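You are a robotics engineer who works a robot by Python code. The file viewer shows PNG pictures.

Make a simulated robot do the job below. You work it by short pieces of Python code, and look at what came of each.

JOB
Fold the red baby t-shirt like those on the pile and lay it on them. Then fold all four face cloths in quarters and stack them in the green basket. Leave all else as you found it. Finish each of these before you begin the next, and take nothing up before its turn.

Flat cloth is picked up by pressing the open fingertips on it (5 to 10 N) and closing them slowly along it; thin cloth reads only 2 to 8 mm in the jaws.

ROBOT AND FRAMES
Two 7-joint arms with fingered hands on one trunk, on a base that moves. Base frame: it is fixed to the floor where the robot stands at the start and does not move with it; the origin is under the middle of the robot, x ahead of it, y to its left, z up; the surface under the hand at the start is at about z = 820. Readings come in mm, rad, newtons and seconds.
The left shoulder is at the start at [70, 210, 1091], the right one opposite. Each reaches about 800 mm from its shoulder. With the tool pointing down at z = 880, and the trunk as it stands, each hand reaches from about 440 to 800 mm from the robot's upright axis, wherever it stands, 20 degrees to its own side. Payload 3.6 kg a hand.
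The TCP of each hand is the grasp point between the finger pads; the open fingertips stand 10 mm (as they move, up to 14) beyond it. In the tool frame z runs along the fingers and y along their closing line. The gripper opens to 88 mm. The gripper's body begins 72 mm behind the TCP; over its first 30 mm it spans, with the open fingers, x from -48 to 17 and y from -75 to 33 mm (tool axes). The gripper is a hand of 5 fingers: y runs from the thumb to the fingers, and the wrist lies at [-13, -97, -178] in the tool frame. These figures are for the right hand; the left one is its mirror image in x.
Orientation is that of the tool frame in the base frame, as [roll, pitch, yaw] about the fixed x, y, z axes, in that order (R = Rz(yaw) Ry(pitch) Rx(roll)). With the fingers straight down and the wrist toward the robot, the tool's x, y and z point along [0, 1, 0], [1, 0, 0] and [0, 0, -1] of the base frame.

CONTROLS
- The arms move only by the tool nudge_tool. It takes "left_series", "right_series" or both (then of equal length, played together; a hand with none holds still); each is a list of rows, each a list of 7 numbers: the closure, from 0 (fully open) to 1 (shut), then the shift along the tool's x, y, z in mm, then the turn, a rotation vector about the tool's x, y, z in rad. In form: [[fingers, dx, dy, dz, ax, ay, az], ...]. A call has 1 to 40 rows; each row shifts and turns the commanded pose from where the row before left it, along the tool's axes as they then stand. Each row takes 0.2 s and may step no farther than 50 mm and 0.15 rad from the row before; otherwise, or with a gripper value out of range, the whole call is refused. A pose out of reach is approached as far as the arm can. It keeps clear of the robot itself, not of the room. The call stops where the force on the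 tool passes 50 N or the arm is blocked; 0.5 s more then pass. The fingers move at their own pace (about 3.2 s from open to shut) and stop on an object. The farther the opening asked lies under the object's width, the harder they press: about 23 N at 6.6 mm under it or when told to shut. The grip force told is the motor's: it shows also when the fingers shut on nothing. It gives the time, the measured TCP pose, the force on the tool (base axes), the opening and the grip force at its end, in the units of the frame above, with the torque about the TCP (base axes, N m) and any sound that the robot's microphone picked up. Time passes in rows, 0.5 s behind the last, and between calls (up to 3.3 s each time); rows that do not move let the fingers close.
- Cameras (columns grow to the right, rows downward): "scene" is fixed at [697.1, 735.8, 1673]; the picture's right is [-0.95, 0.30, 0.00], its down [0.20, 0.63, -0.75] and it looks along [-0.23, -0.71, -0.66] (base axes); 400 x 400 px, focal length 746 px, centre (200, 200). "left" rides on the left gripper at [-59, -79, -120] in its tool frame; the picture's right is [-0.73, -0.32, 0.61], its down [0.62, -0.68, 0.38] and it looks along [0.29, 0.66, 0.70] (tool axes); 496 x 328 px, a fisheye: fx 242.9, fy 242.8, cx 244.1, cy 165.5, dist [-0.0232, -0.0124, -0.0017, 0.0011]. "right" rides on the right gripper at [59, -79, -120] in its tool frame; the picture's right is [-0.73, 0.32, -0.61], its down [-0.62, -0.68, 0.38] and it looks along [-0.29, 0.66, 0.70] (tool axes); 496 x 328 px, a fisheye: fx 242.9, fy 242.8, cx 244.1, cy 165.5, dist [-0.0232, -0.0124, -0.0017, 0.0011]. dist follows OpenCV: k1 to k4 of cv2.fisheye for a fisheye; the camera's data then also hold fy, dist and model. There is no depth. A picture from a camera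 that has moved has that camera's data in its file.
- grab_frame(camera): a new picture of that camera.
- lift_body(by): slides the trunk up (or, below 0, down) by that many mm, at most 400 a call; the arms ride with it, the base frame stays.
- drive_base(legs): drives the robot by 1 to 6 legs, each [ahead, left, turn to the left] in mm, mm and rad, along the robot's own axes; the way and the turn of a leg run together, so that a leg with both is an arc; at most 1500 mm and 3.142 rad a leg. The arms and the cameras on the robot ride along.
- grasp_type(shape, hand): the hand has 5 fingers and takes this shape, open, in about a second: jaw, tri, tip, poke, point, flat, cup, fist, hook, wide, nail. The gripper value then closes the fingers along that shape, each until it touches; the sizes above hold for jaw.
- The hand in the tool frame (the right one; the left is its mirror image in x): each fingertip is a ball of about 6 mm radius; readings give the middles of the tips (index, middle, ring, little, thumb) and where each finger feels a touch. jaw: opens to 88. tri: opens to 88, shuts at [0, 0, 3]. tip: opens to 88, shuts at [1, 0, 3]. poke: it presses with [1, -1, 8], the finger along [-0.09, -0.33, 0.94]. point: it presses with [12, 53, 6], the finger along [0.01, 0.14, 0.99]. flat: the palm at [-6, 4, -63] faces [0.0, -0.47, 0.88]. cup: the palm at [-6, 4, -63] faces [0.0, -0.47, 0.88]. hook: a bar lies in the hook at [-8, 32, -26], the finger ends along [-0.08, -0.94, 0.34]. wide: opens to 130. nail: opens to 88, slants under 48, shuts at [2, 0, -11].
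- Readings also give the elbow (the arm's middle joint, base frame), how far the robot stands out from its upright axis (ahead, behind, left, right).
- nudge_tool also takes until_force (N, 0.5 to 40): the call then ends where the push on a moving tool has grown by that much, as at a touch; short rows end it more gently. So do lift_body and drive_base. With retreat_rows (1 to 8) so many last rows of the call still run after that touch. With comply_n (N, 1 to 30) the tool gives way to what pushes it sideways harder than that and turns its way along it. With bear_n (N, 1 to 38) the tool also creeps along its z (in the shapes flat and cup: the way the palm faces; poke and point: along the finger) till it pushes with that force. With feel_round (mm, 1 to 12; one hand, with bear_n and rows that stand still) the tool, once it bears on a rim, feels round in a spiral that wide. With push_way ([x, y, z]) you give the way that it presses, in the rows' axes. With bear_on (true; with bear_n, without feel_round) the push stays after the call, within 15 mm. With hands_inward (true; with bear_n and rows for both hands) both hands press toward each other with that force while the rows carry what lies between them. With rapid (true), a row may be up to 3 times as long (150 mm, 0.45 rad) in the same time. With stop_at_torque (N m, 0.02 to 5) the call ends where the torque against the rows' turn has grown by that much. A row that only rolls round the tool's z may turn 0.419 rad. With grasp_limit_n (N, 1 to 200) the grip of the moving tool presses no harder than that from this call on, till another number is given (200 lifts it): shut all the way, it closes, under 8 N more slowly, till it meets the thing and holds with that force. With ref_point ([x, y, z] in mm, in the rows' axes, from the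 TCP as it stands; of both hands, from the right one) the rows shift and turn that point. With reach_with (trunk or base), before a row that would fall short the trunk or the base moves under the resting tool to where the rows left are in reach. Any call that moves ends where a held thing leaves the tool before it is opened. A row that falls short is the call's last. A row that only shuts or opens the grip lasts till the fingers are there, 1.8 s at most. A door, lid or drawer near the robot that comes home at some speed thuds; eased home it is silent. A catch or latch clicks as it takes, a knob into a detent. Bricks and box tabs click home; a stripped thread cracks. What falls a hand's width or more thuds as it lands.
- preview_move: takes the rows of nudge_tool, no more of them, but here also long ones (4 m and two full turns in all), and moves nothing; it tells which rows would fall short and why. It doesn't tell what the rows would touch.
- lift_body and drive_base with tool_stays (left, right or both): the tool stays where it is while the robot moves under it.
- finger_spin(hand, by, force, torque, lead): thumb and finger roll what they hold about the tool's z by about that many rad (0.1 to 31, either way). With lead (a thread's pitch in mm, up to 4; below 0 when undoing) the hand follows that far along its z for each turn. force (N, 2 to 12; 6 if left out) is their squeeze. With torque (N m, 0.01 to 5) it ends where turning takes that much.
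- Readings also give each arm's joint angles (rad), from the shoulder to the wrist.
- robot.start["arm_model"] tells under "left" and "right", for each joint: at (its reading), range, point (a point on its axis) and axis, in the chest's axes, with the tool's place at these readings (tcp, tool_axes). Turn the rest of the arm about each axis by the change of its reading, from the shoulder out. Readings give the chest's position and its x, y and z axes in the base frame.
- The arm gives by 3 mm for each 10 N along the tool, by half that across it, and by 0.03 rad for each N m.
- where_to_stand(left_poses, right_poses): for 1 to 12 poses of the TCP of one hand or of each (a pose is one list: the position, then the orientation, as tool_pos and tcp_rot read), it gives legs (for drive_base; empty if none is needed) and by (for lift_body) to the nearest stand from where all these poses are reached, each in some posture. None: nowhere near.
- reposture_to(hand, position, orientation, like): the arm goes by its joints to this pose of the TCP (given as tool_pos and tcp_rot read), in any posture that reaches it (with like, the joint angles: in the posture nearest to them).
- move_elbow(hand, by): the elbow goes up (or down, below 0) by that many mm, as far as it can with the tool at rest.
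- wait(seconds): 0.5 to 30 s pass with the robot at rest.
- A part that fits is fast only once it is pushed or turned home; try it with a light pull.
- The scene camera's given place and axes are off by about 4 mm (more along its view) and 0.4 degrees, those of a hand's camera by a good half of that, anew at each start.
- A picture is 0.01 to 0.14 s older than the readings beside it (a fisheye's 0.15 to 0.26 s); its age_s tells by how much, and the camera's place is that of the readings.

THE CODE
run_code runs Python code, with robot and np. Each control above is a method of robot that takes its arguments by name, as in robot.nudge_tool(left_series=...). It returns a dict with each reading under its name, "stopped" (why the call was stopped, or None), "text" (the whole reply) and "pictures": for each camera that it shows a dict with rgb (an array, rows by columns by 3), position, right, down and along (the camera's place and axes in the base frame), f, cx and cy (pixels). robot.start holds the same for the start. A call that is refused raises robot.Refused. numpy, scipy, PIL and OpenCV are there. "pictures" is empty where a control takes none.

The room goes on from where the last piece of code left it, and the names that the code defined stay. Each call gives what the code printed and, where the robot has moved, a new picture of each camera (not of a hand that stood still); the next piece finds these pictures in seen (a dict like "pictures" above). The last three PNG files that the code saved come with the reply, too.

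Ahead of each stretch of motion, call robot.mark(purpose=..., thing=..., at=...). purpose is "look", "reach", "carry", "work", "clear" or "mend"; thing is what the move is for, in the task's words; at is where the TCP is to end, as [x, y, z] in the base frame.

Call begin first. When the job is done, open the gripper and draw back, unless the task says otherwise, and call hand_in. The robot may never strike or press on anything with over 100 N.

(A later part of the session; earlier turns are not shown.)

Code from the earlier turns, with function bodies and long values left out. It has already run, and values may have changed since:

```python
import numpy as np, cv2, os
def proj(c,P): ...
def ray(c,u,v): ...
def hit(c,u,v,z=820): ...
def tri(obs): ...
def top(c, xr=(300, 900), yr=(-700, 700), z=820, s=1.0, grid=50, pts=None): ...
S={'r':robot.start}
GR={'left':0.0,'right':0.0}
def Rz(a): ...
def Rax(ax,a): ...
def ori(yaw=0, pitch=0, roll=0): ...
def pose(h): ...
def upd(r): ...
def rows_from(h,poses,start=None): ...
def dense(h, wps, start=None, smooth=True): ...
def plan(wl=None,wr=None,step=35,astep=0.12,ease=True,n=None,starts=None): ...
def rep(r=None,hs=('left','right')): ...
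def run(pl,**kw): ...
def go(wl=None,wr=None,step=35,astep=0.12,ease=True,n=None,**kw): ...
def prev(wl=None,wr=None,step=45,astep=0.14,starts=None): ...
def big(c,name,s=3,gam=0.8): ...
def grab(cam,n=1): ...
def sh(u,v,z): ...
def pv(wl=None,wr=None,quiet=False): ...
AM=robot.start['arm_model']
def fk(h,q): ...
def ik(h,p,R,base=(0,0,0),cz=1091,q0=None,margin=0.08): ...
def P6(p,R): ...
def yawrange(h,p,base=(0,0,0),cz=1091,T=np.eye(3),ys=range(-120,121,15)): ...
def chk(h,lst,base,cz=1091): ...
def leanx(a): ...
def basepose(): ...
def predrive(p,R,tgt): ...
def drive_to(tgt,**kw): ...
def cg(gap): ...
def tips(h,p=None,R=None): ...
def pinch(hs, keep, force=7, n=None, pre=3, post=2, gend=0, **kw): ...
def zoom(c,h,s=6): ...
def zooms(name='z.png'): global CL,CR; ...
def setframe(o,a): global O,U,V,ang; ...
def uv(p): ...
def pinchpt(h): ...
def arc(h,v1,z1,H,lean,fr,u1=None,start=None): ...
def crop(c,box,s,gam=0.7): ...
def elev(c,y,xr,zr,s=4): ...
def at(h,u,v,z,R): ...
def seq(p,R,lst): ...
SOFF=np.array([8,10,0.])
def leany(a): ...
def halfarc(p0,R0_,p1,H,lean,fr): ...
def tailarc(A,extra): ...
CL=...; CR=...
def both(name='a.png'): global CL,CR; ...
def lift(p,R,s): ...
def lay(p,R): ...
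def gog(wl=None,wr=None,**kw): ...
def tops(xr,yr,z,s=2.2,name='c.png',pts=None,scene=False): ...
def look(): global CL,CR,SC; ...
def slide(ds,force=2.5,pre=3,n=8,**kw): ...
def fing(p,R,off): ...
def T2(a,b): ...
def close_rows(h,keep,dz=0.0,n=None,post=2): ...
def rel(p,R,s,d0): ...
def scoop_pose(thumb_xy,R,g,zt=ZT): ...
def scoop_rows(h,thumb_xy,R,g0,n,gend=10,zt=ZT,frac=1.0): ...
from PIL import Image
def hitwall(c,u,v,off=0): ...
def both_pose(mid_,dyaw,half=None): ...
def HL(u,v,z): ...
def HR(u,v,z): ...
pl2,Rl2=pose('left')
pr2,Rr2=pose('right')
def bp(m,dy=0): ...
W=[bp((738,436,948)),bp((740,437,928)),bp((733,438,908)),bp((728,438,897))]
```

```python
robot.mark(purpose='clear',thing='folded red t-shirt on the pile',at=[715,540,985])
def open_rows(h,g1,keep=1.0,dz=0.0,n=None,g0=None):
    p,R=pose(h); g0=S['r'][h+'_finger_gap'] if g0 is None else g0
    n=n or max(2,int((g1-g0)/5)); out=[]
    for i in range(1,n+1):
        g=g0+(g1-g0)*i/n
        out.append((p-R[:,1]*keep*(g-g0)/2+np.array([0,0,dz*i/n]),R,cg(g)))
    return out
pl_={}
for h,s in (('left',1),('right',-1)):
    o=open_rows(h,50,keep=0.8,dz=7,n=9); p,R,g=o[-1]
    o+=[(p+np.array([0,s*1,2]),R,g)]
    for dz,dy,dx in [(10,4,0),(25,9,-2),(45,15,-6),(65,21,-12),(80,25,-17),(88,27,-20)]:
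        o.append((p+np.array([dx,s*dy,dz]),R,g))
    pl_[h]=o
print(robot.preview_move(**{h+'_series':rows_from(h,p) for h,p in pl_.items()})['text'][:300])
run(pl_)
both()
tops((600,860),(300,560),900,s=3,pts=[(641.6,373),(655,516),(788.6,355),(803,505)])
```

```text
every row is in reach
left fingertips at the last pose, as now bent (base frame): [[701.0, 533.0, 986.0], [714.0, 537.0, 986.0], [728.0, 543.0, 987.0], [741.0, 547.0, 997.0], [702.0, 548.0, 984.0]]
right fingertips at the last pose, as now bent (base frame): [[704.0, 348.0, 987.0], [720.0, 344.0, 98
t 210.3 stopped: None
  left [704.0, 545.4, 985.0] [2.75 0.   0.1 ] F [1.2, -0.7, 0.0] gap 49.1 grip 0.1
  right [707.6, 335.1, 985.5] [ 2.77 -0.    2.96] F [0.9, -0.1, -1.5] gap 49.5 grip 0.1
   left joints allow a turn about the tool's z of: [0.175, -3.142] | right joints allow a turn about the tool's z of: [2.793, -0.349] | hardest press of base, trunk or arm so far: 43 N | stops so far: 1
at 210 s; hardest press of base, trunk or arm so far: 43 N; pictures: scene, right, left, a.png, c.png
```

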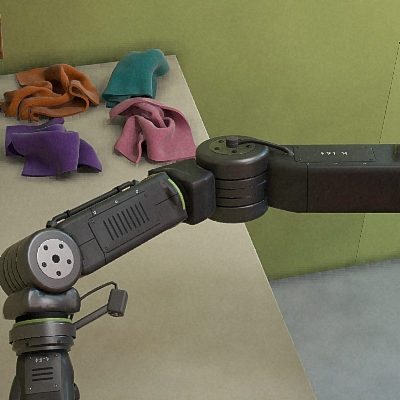

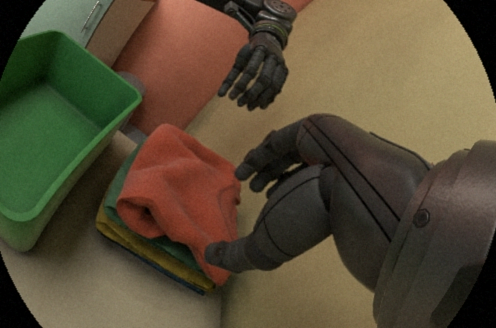

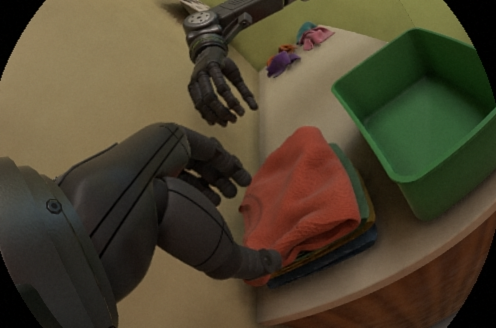

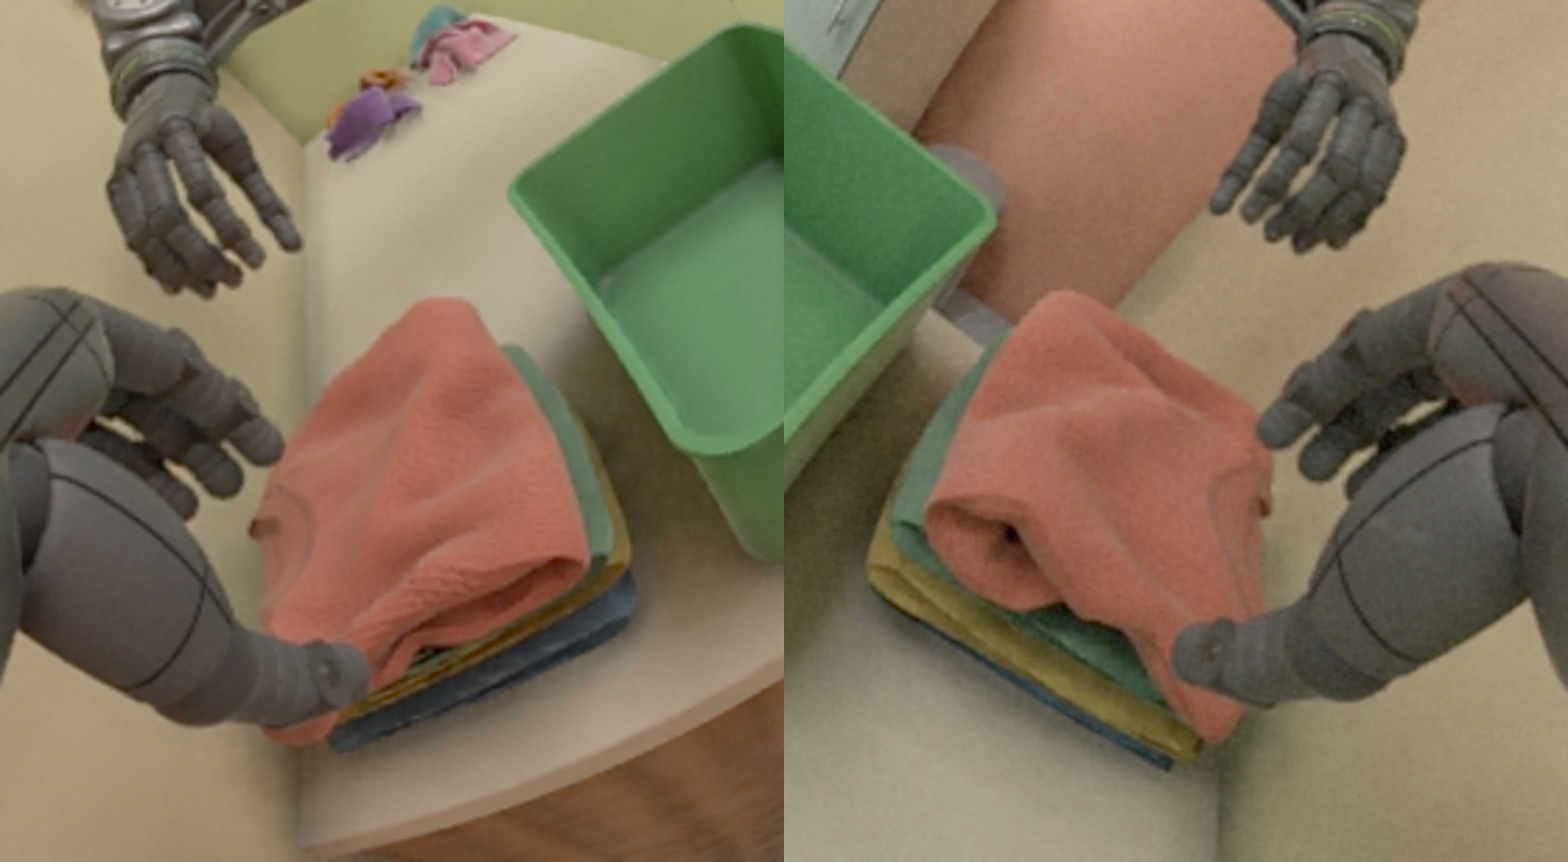

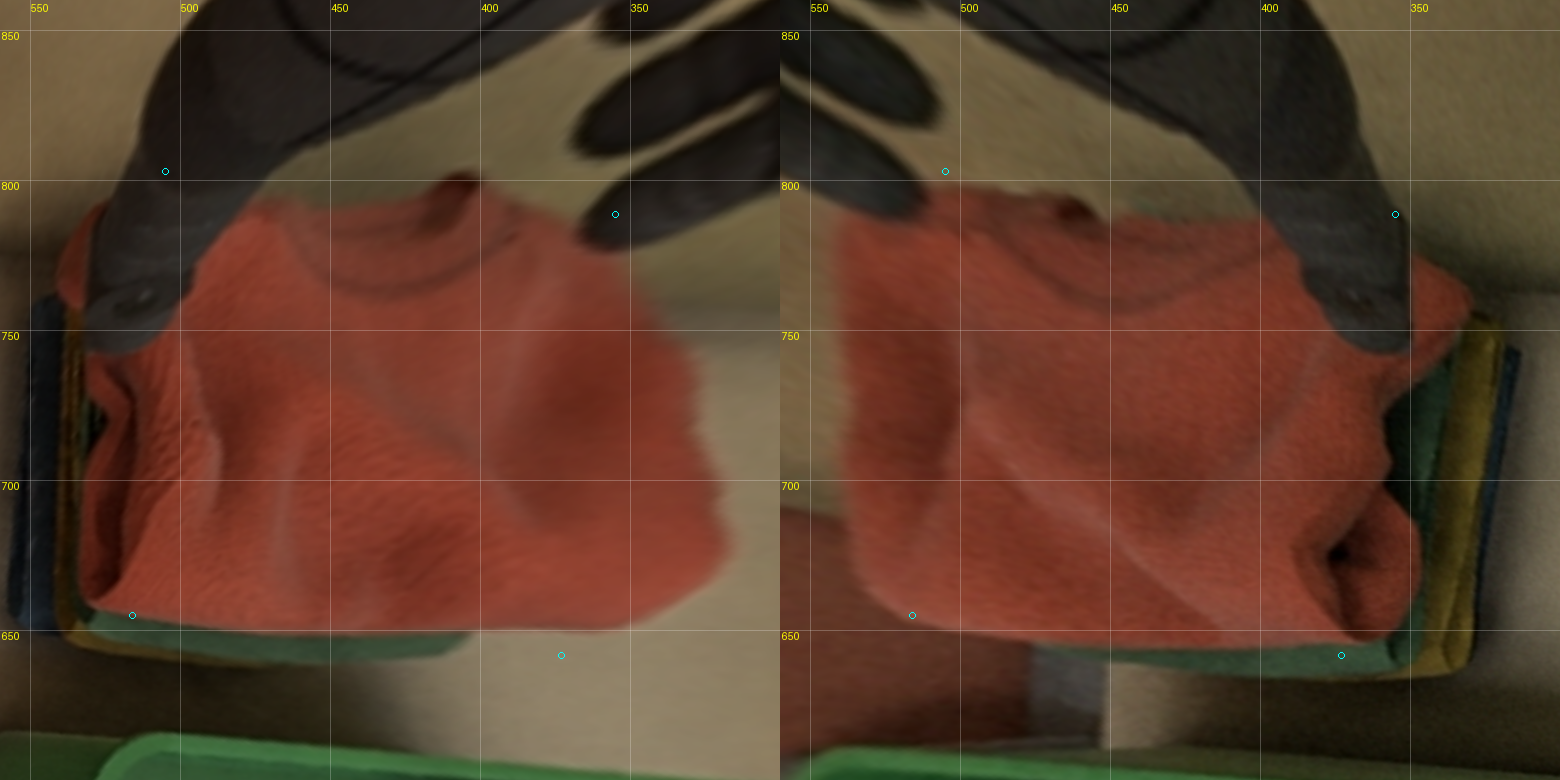

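```python
both()
print(T2((445,298),(985,498))); print(T2((545,555),(1068,292))); print(T2((315,520),(1208,520))); print(T2((585,560),(1030,320)))
a=crop(CL,(225,110,395,300),5,0.6); b=crop(CR,(85,110,255,300),5,0.6)
Image.fromarray(np.hstack([np.array(a),np.array(b)])).save('b.png')
```

```text
(array([659., 367., 916.]), 1.0)
(array([665., 522., 904.]), 3.8)
(array([757., 433., 901.]), 1.0)
(array([657., 515., 882.]), 3.7)
at 210 s; hardest press of base, trunk or arm so far: 43 N; pictures: a.png, b.png
```

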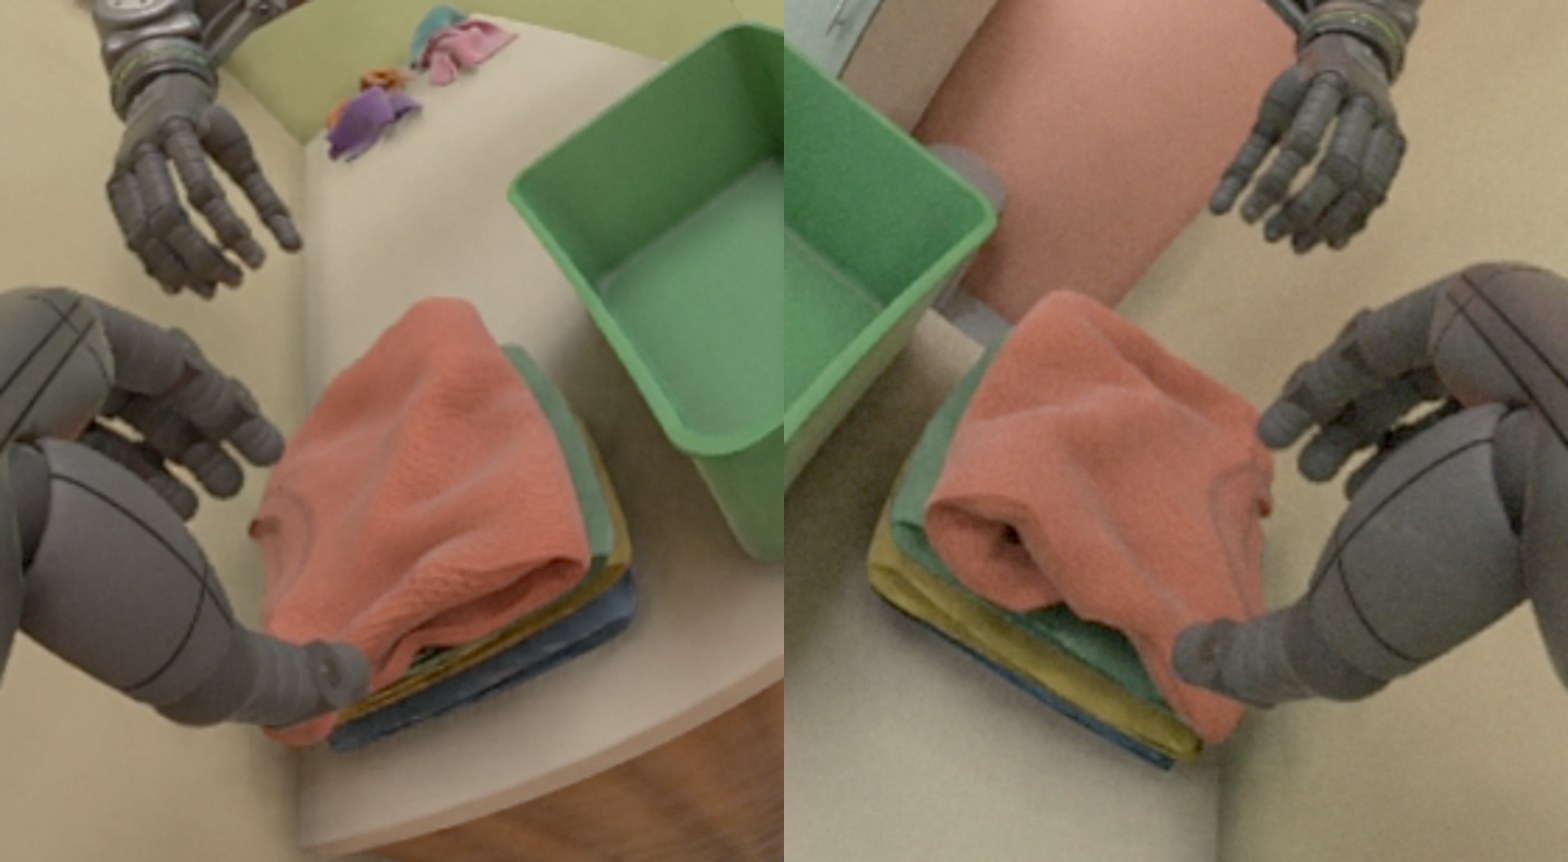

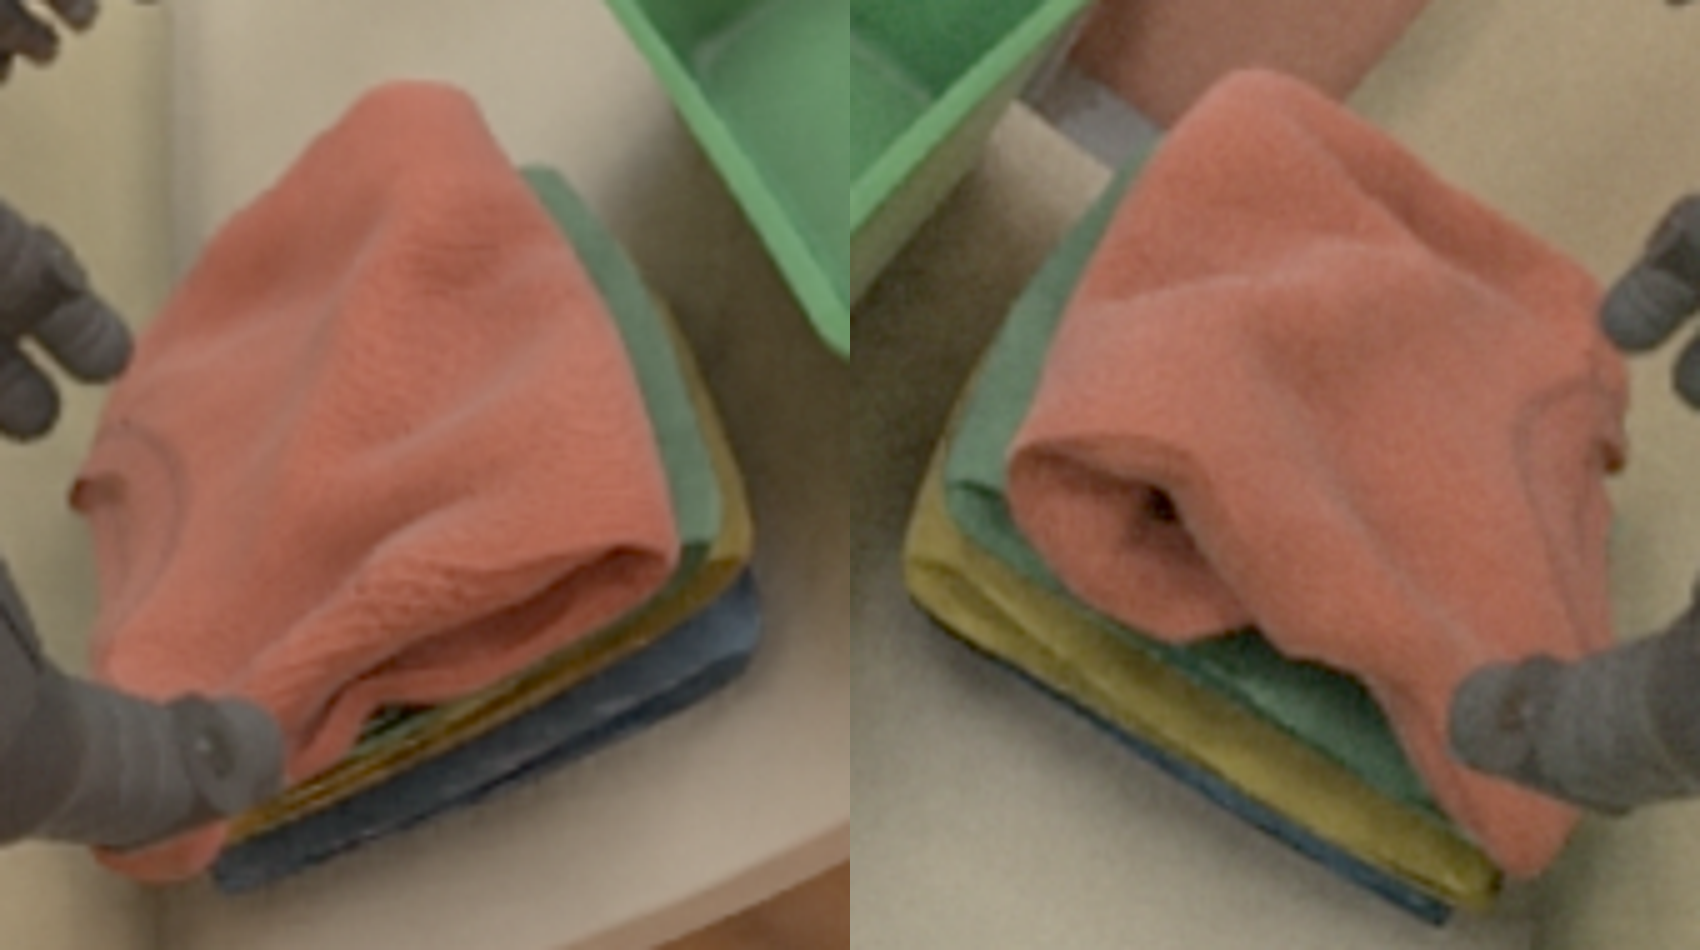

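```python
robot.mark(purpose='work',thing='pat the red t-shirt flat on the pile',at=[670,365,889])
pl3,Rl3=pose('left'); pr3,Rr3=pose('right')
wl=[((682,520,940),Rl3,None),((679,517,892),Rl3,None)]; wr=[((672,361,940),Rr3,None),((668,363,892),Rr3,None)]
gog(wl,wr,step=14)
both()
```

```text
t 212.7 stopped: None
  left [679.4, 516.8, 892.3] [2.75 0.   0.09] F [0.8, -0.5, 1.5] gap 49.1 grip 0.1
  right [667.6, 363.2, 892.9] [ 2.76 -0.01  2.96] F [1.1, -0.5, -0.5] gap 49.6 grip 0.0
   left joints allow a turn about the tool's z of: [0.349, -0.873] | right joints allow a turn about the tool's z of: [0.349, -0.698] | hardest press of base, trunk or arm so far: 43 N | stops so far: 1
at 213 s; hardest press of base, trunk or arm so far: 43 N; pictures: scene, right, left, a.png
```

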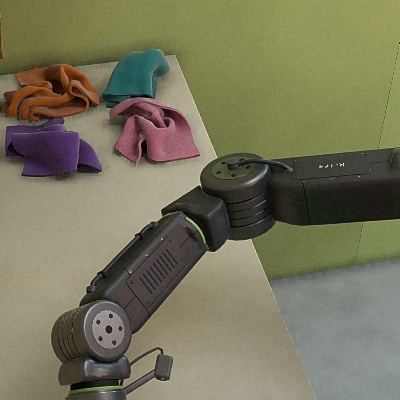

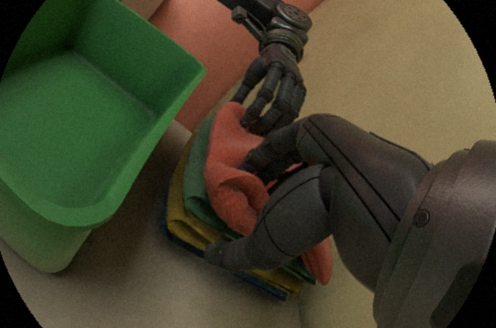

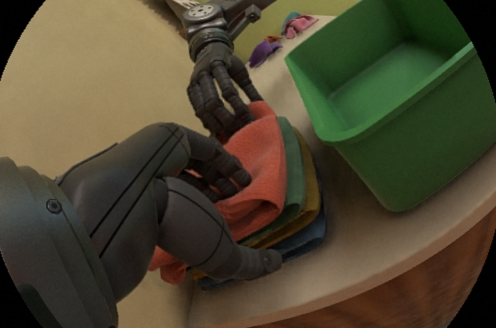

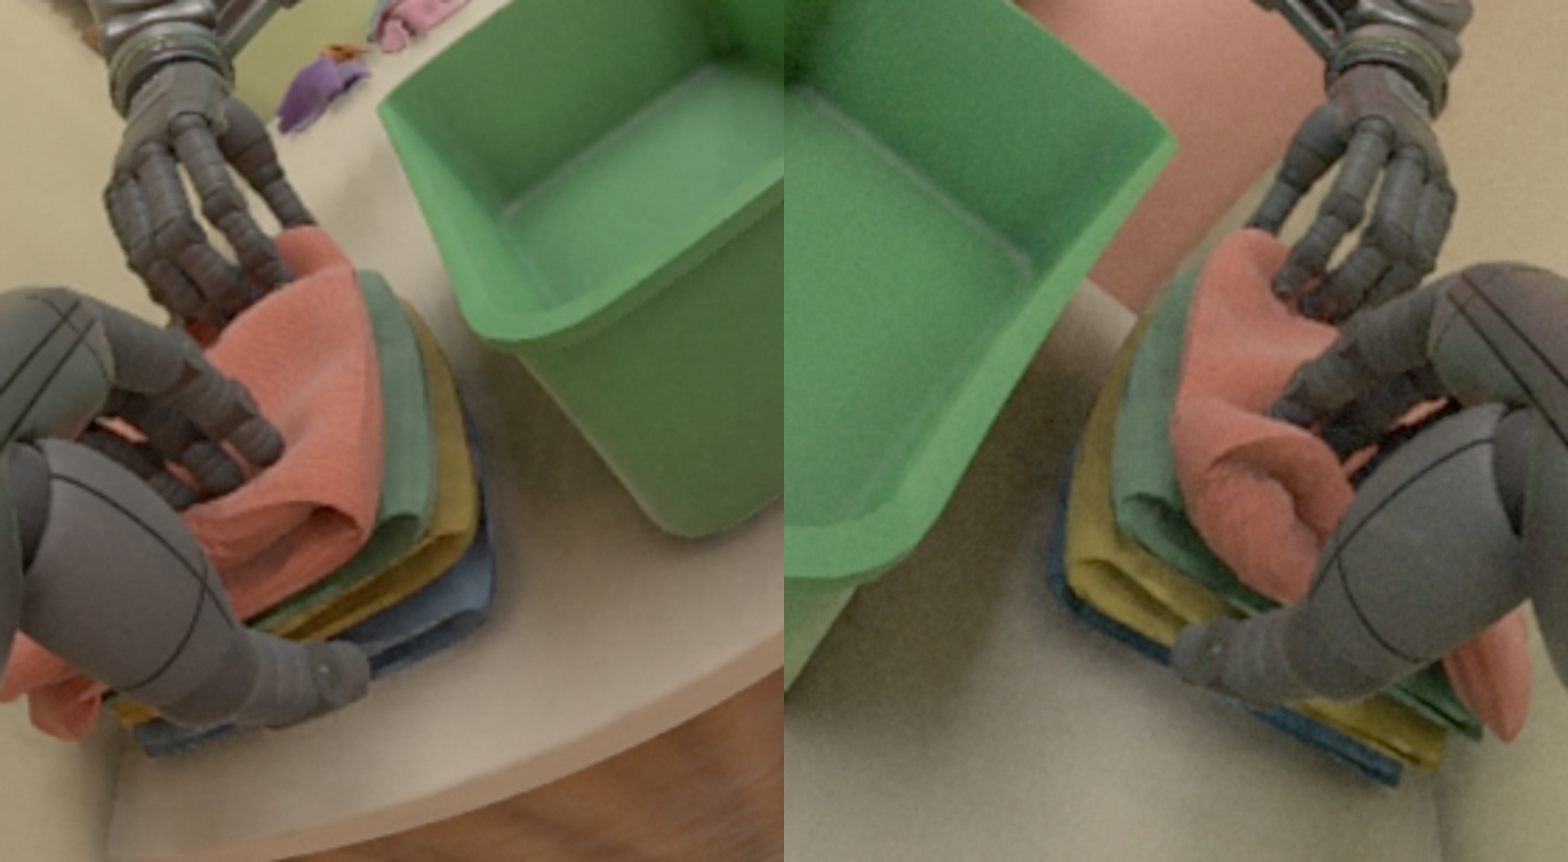

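```python
SC=grab('scene',6)
crop(SC,(0,40,220,190),7.5,0.7).save('a.png')
c=dict(SC); c['position']=SC['position']-SOFF
top(c,xr=(330,780),yr=(-720,-250),z=830,s=2.6).save('b.png')
```

```text
at 213 s; hardest press of base, trunk or arm so far: 43 N; pictures: a.png, b.png
```

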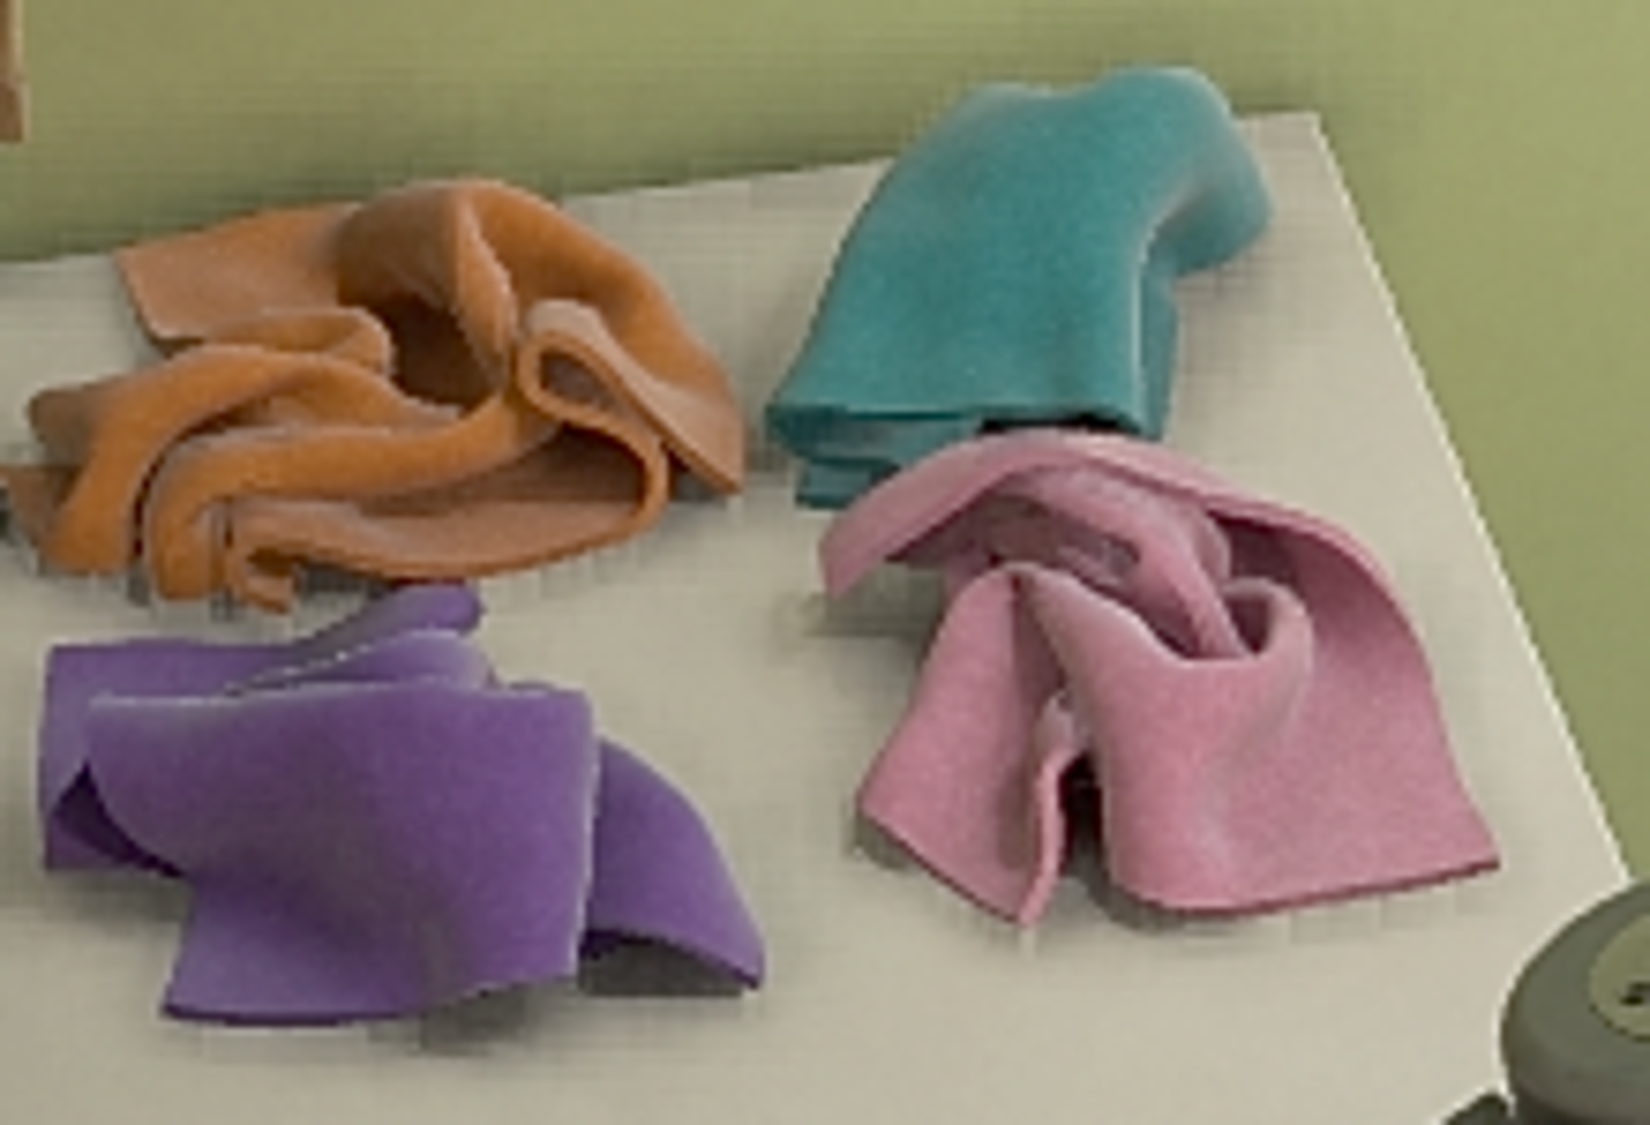

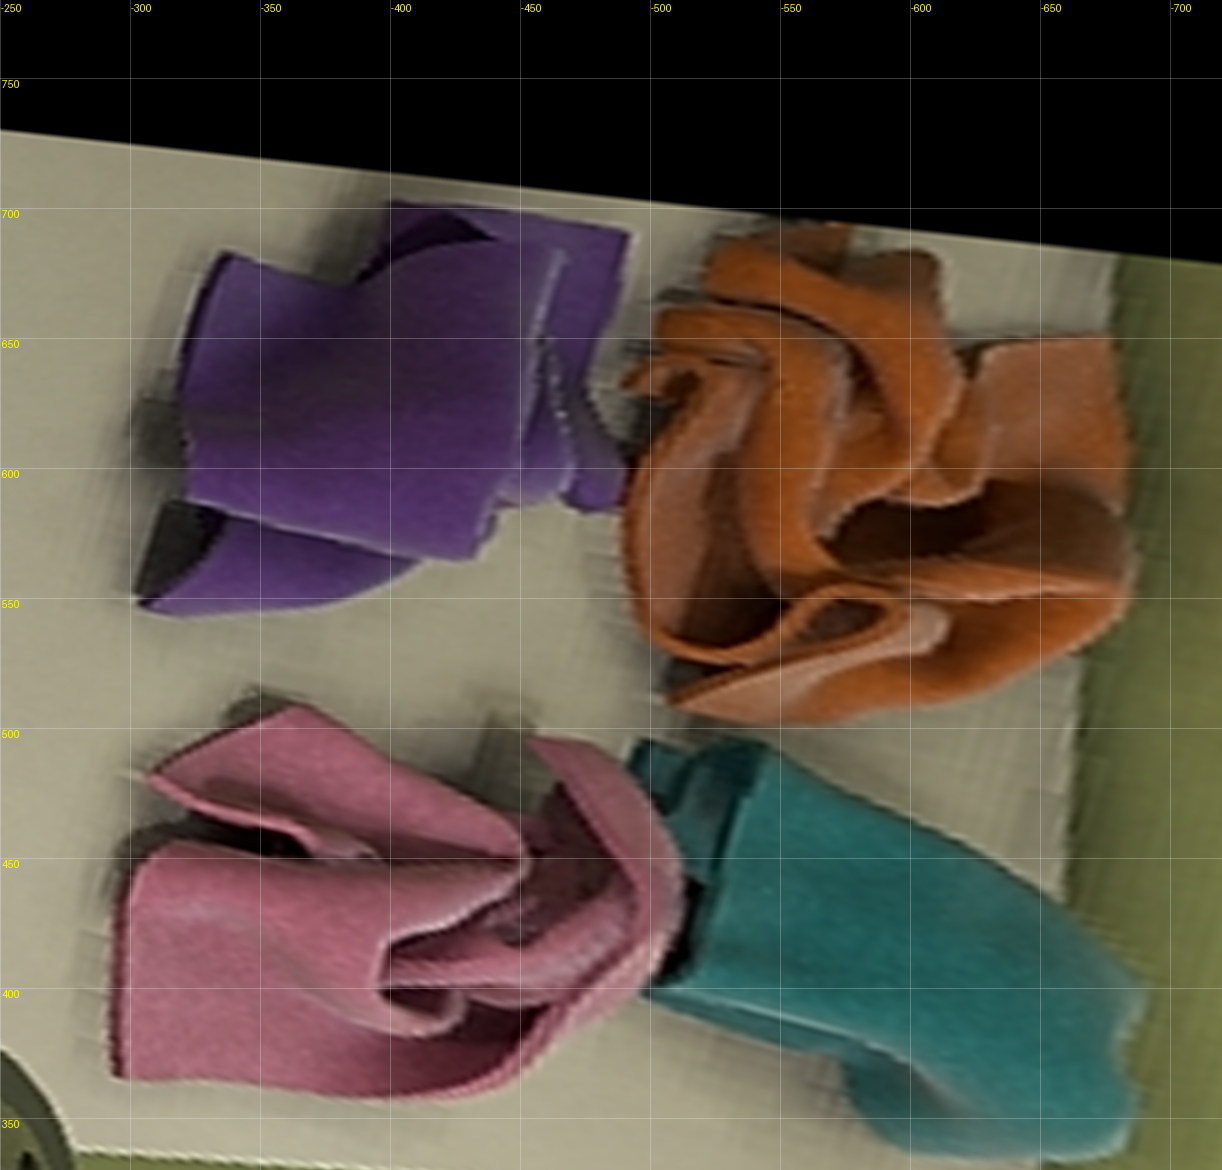

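```python
CLp,CRp=CL,CR
pl3,_=pose('left'); pr3,_=pose('right')
wl=[(pl3+[0,0,-4],Rl3,None)]; wr=[(pr3+[0,0,-5],Rr3,None)]
pl_={'left':[(pl3+[0,0,-3],Rl3,GR['left']),(pl3+[0,0,-4],Rl3,GR['left']),(pl3+[0,0,-4],Rl3,GR['left'])],'right':[(pr3+[0,0,-4],Rr3,GR['right']),(pr3+[0,0,-6],Rr3,GR['right']),(pr3+[0,0,-6],Rr3,GR['right'])]}
print(AM['left']['range'],AM['right']['range'])
```

```text
[[-1.15192, 2.96706], [-0.40143, 2.56563], [-2.56563, 2.56563], [0.03491, 2.51327], [-2.86234, 2.86234], [-1.41372, 1.41372], [-3.00197, 3.00197]] [[-1.15192, 2.96706], [-0.40143, 2.56563], [-2.56563, 2.56563], [0.03491, 2.51327], [-2.86234, 2.86234], [-1.41372, 1.41372], [-3.00197, 3.00197]]
at 213 s; hardest press of base, trunk or arm so far: 43 N; pictures: none, as the robot has not moved
```

```python
AD=Rz(-4.0)
def D(u,v,z): return AD@np.array([u,v,z],float)
def Dinv(p): return AD.T@np.array(p,float)
def oD(yaw=0,pitch=0,roll=0): return ori(yaw-4.0,pitch,roll)
B1=tuple(D(60,-60,0)[:2])+(-4.0,)
tl=predrive(D(500,30,1010),oD(-60,5),B1); tr=predrive(D(490,-220,1010),oD(35,5),B1)
print(B1,tl[0],tr[0])
wl=[(pl3+[0,0,45],Rl3,None),((640,505,985),ori(-78,15),None),(tl[0],tl[1],None)]
wr=[(pr3+[0,0,45],Rr3,None),((630,320,985),ori(62,15),None),(tr[0],tr[1],None)]
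pv(wl,wr)
P=plan(wl,wr,step=30)
for h in P: P[h]=pl_[h]+P[h]
robot.mark(purpose='clear',thing='red t-shirt on the pile',at=[float(v) for v in tr[0]])
run(P)
look()
Image.fromarray(np.hstack([np.array(crop(CL,(130,0,496,328),2.4,0.6)),np.array(crop(CR,(0,0,366,328),2.4,0.6))])).save('a.png')
```

```text
(np.float64(55.66845459094194), np.float64(-64.03923144023697), -4.0) [ 534.14132198  450.39845894 1010.        ] [ 509.4172779   201.42311549 1010.        ]
every row is in reach
t 216.2 stopped: None
  left [533.9, 449.6, 1009.8] [ 3.05 -0.    0.46] F [0.1, -0.5, 0.2] gap 49.3 grip 0.0
  right [509.0, 201.5, 1009.5] [3.05 0.   2.12] F [0.1, 0.2, -0.8] gap 49.8 grip 0.1
   left joints allow a turn about the tool's z of: [1.396, -2.793] | right joints allow a turn about the tool's z of: [2.269, -1.92] | hardest press of base, trunk or arm so far: 43 N | stops so far: 1
at 216 s; hardest press of base, trunk or arm so far: 43 N; pictures: scene, right, left, a.png
```

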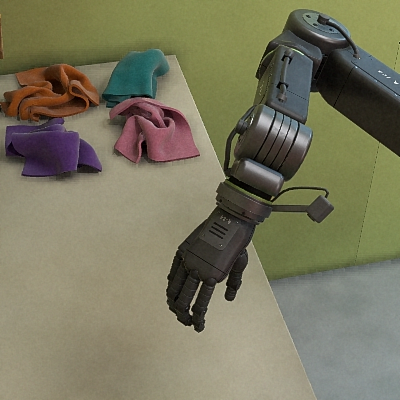

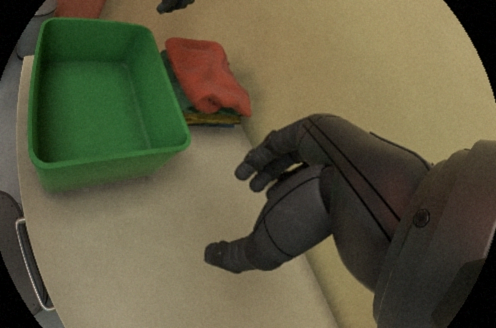

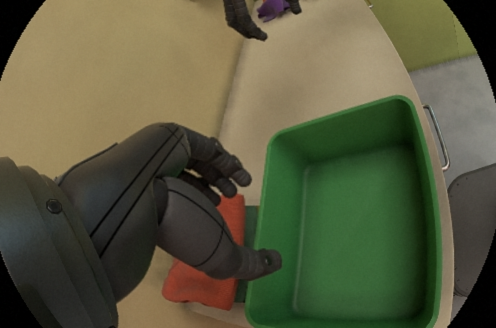

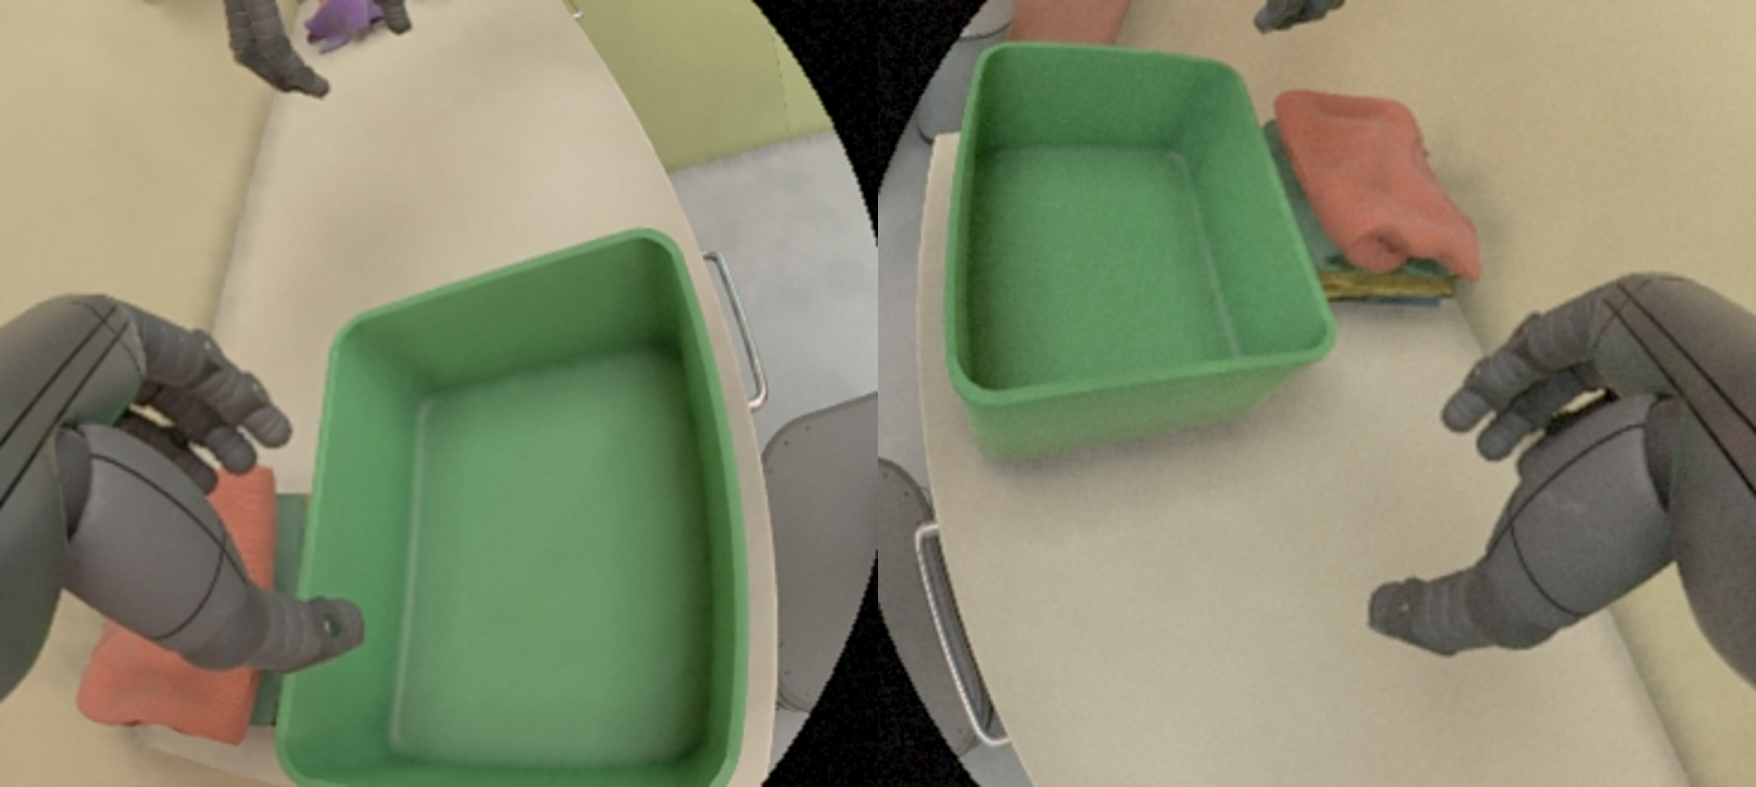

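```python
LB,RB=CL,CR
def TL(a,b): 
    p,e=tri([(CL,130+a[0]/2.4,a[1]/2.4),(CR,(b[0]-878)/2.4,b[1]/2.4)]); return Dinv(p).round(),e
print('rim near-right',TL((668,236),(966,394)),'far-right',TL((338,332),(1328,348)),'far-left',TL((283,768),(1235,68)),'near-left',TL((735,775),(988,50)))
print('floor far-left',TL((397,748),(1180,157)))
def Dc(c):
    d=dict(c)
    for k in ('position','right','down','along'): d[k]=AD.T@np.array(c[k])
    return d
ims=[np.array(top(Dc(c),xr=(340,620),yr=(290,620),z=z,s=1.6,grid=20)) for z in (932,) for c in (CL,CR)]
ims2=[np.array(top(Dc(c),xr=(340,620),yr=(290,620),z=z,s=1.6,grid=20)) for z in (823,) for c in (CL,CR)]
Image.fromarray((255*(np.vstack([np.hstack(ims),np.hstack(ims2)])/255.)**0.7).astype(np.uint8)).resize((1584,1344)).save('b.png')
```

```text
rim near-right (array([384., 343., 905.]), [0.0, 0.0]) far-right (array([571., 340., 903.]), [4.0, 4.0]) far-left (array([575., 574., 905.]), [0.3, 0.3]) near-left (array([385., 568., 911.]), [1.8, 1.8])
floor far-left (array([564., 565., 819.]), [0.1, 0.1])
at 216 s; hardest press of base, trunk or arm so far: 43 N; pictures: b.png
```

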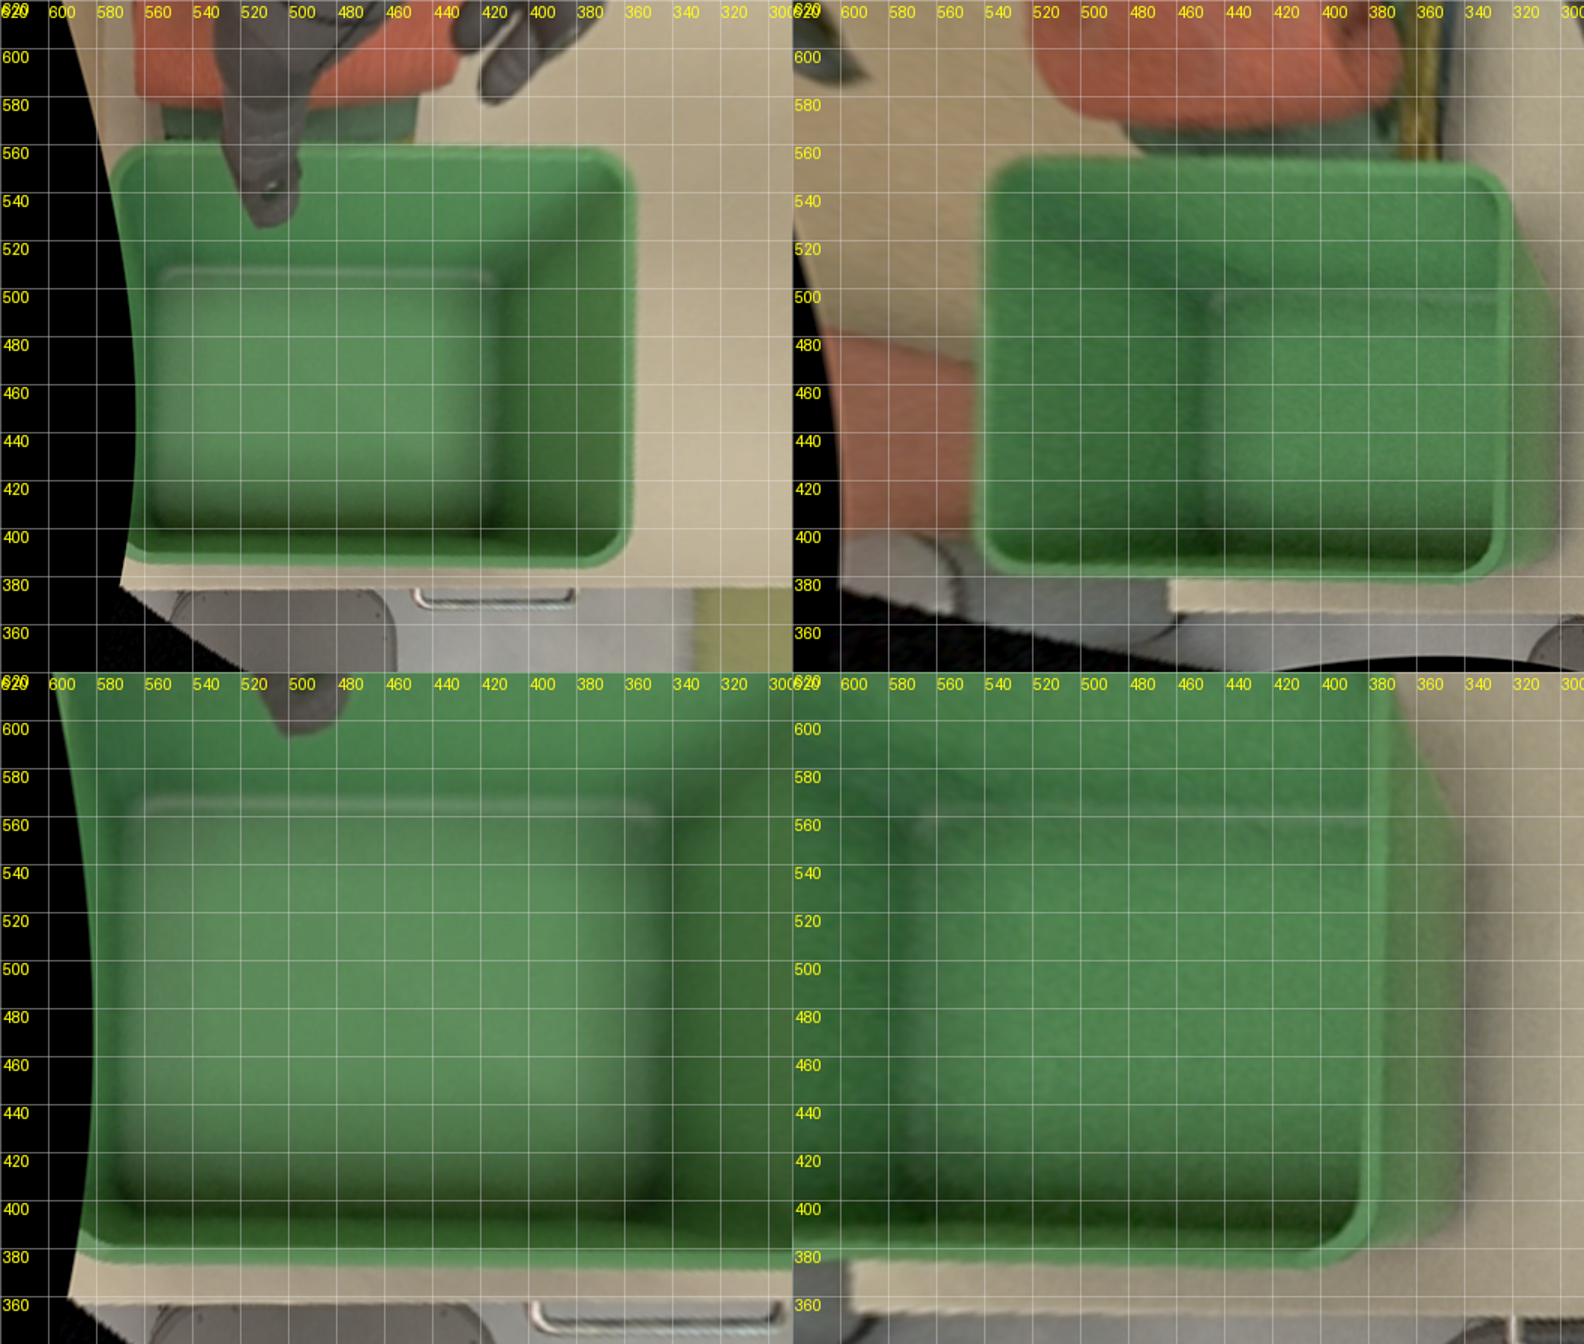

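```python
ims=[np.array(top(Dc(c),xr=(360,600),yr=(320,600),z=z,s=2.6,grid=20)) for z in (912,) for c in (CL,CR)]
Image.fromarray((255*(np.hstack(ims)/255.)**0.7).astype(np.uint8)).save('b.png')
a=crop(CR,(150,20,270,140),8,0.6); b=crop(CL,(150,180,270,320),8*120/140,0.6)
Image.fromarray(np.hstack([np.array(a),np.array(b)[:960]])).save('a.png')
```

```text
at 216 s; hardest press of base, trunk or arm so far: 43 N; pictures: b.png, a.png
```

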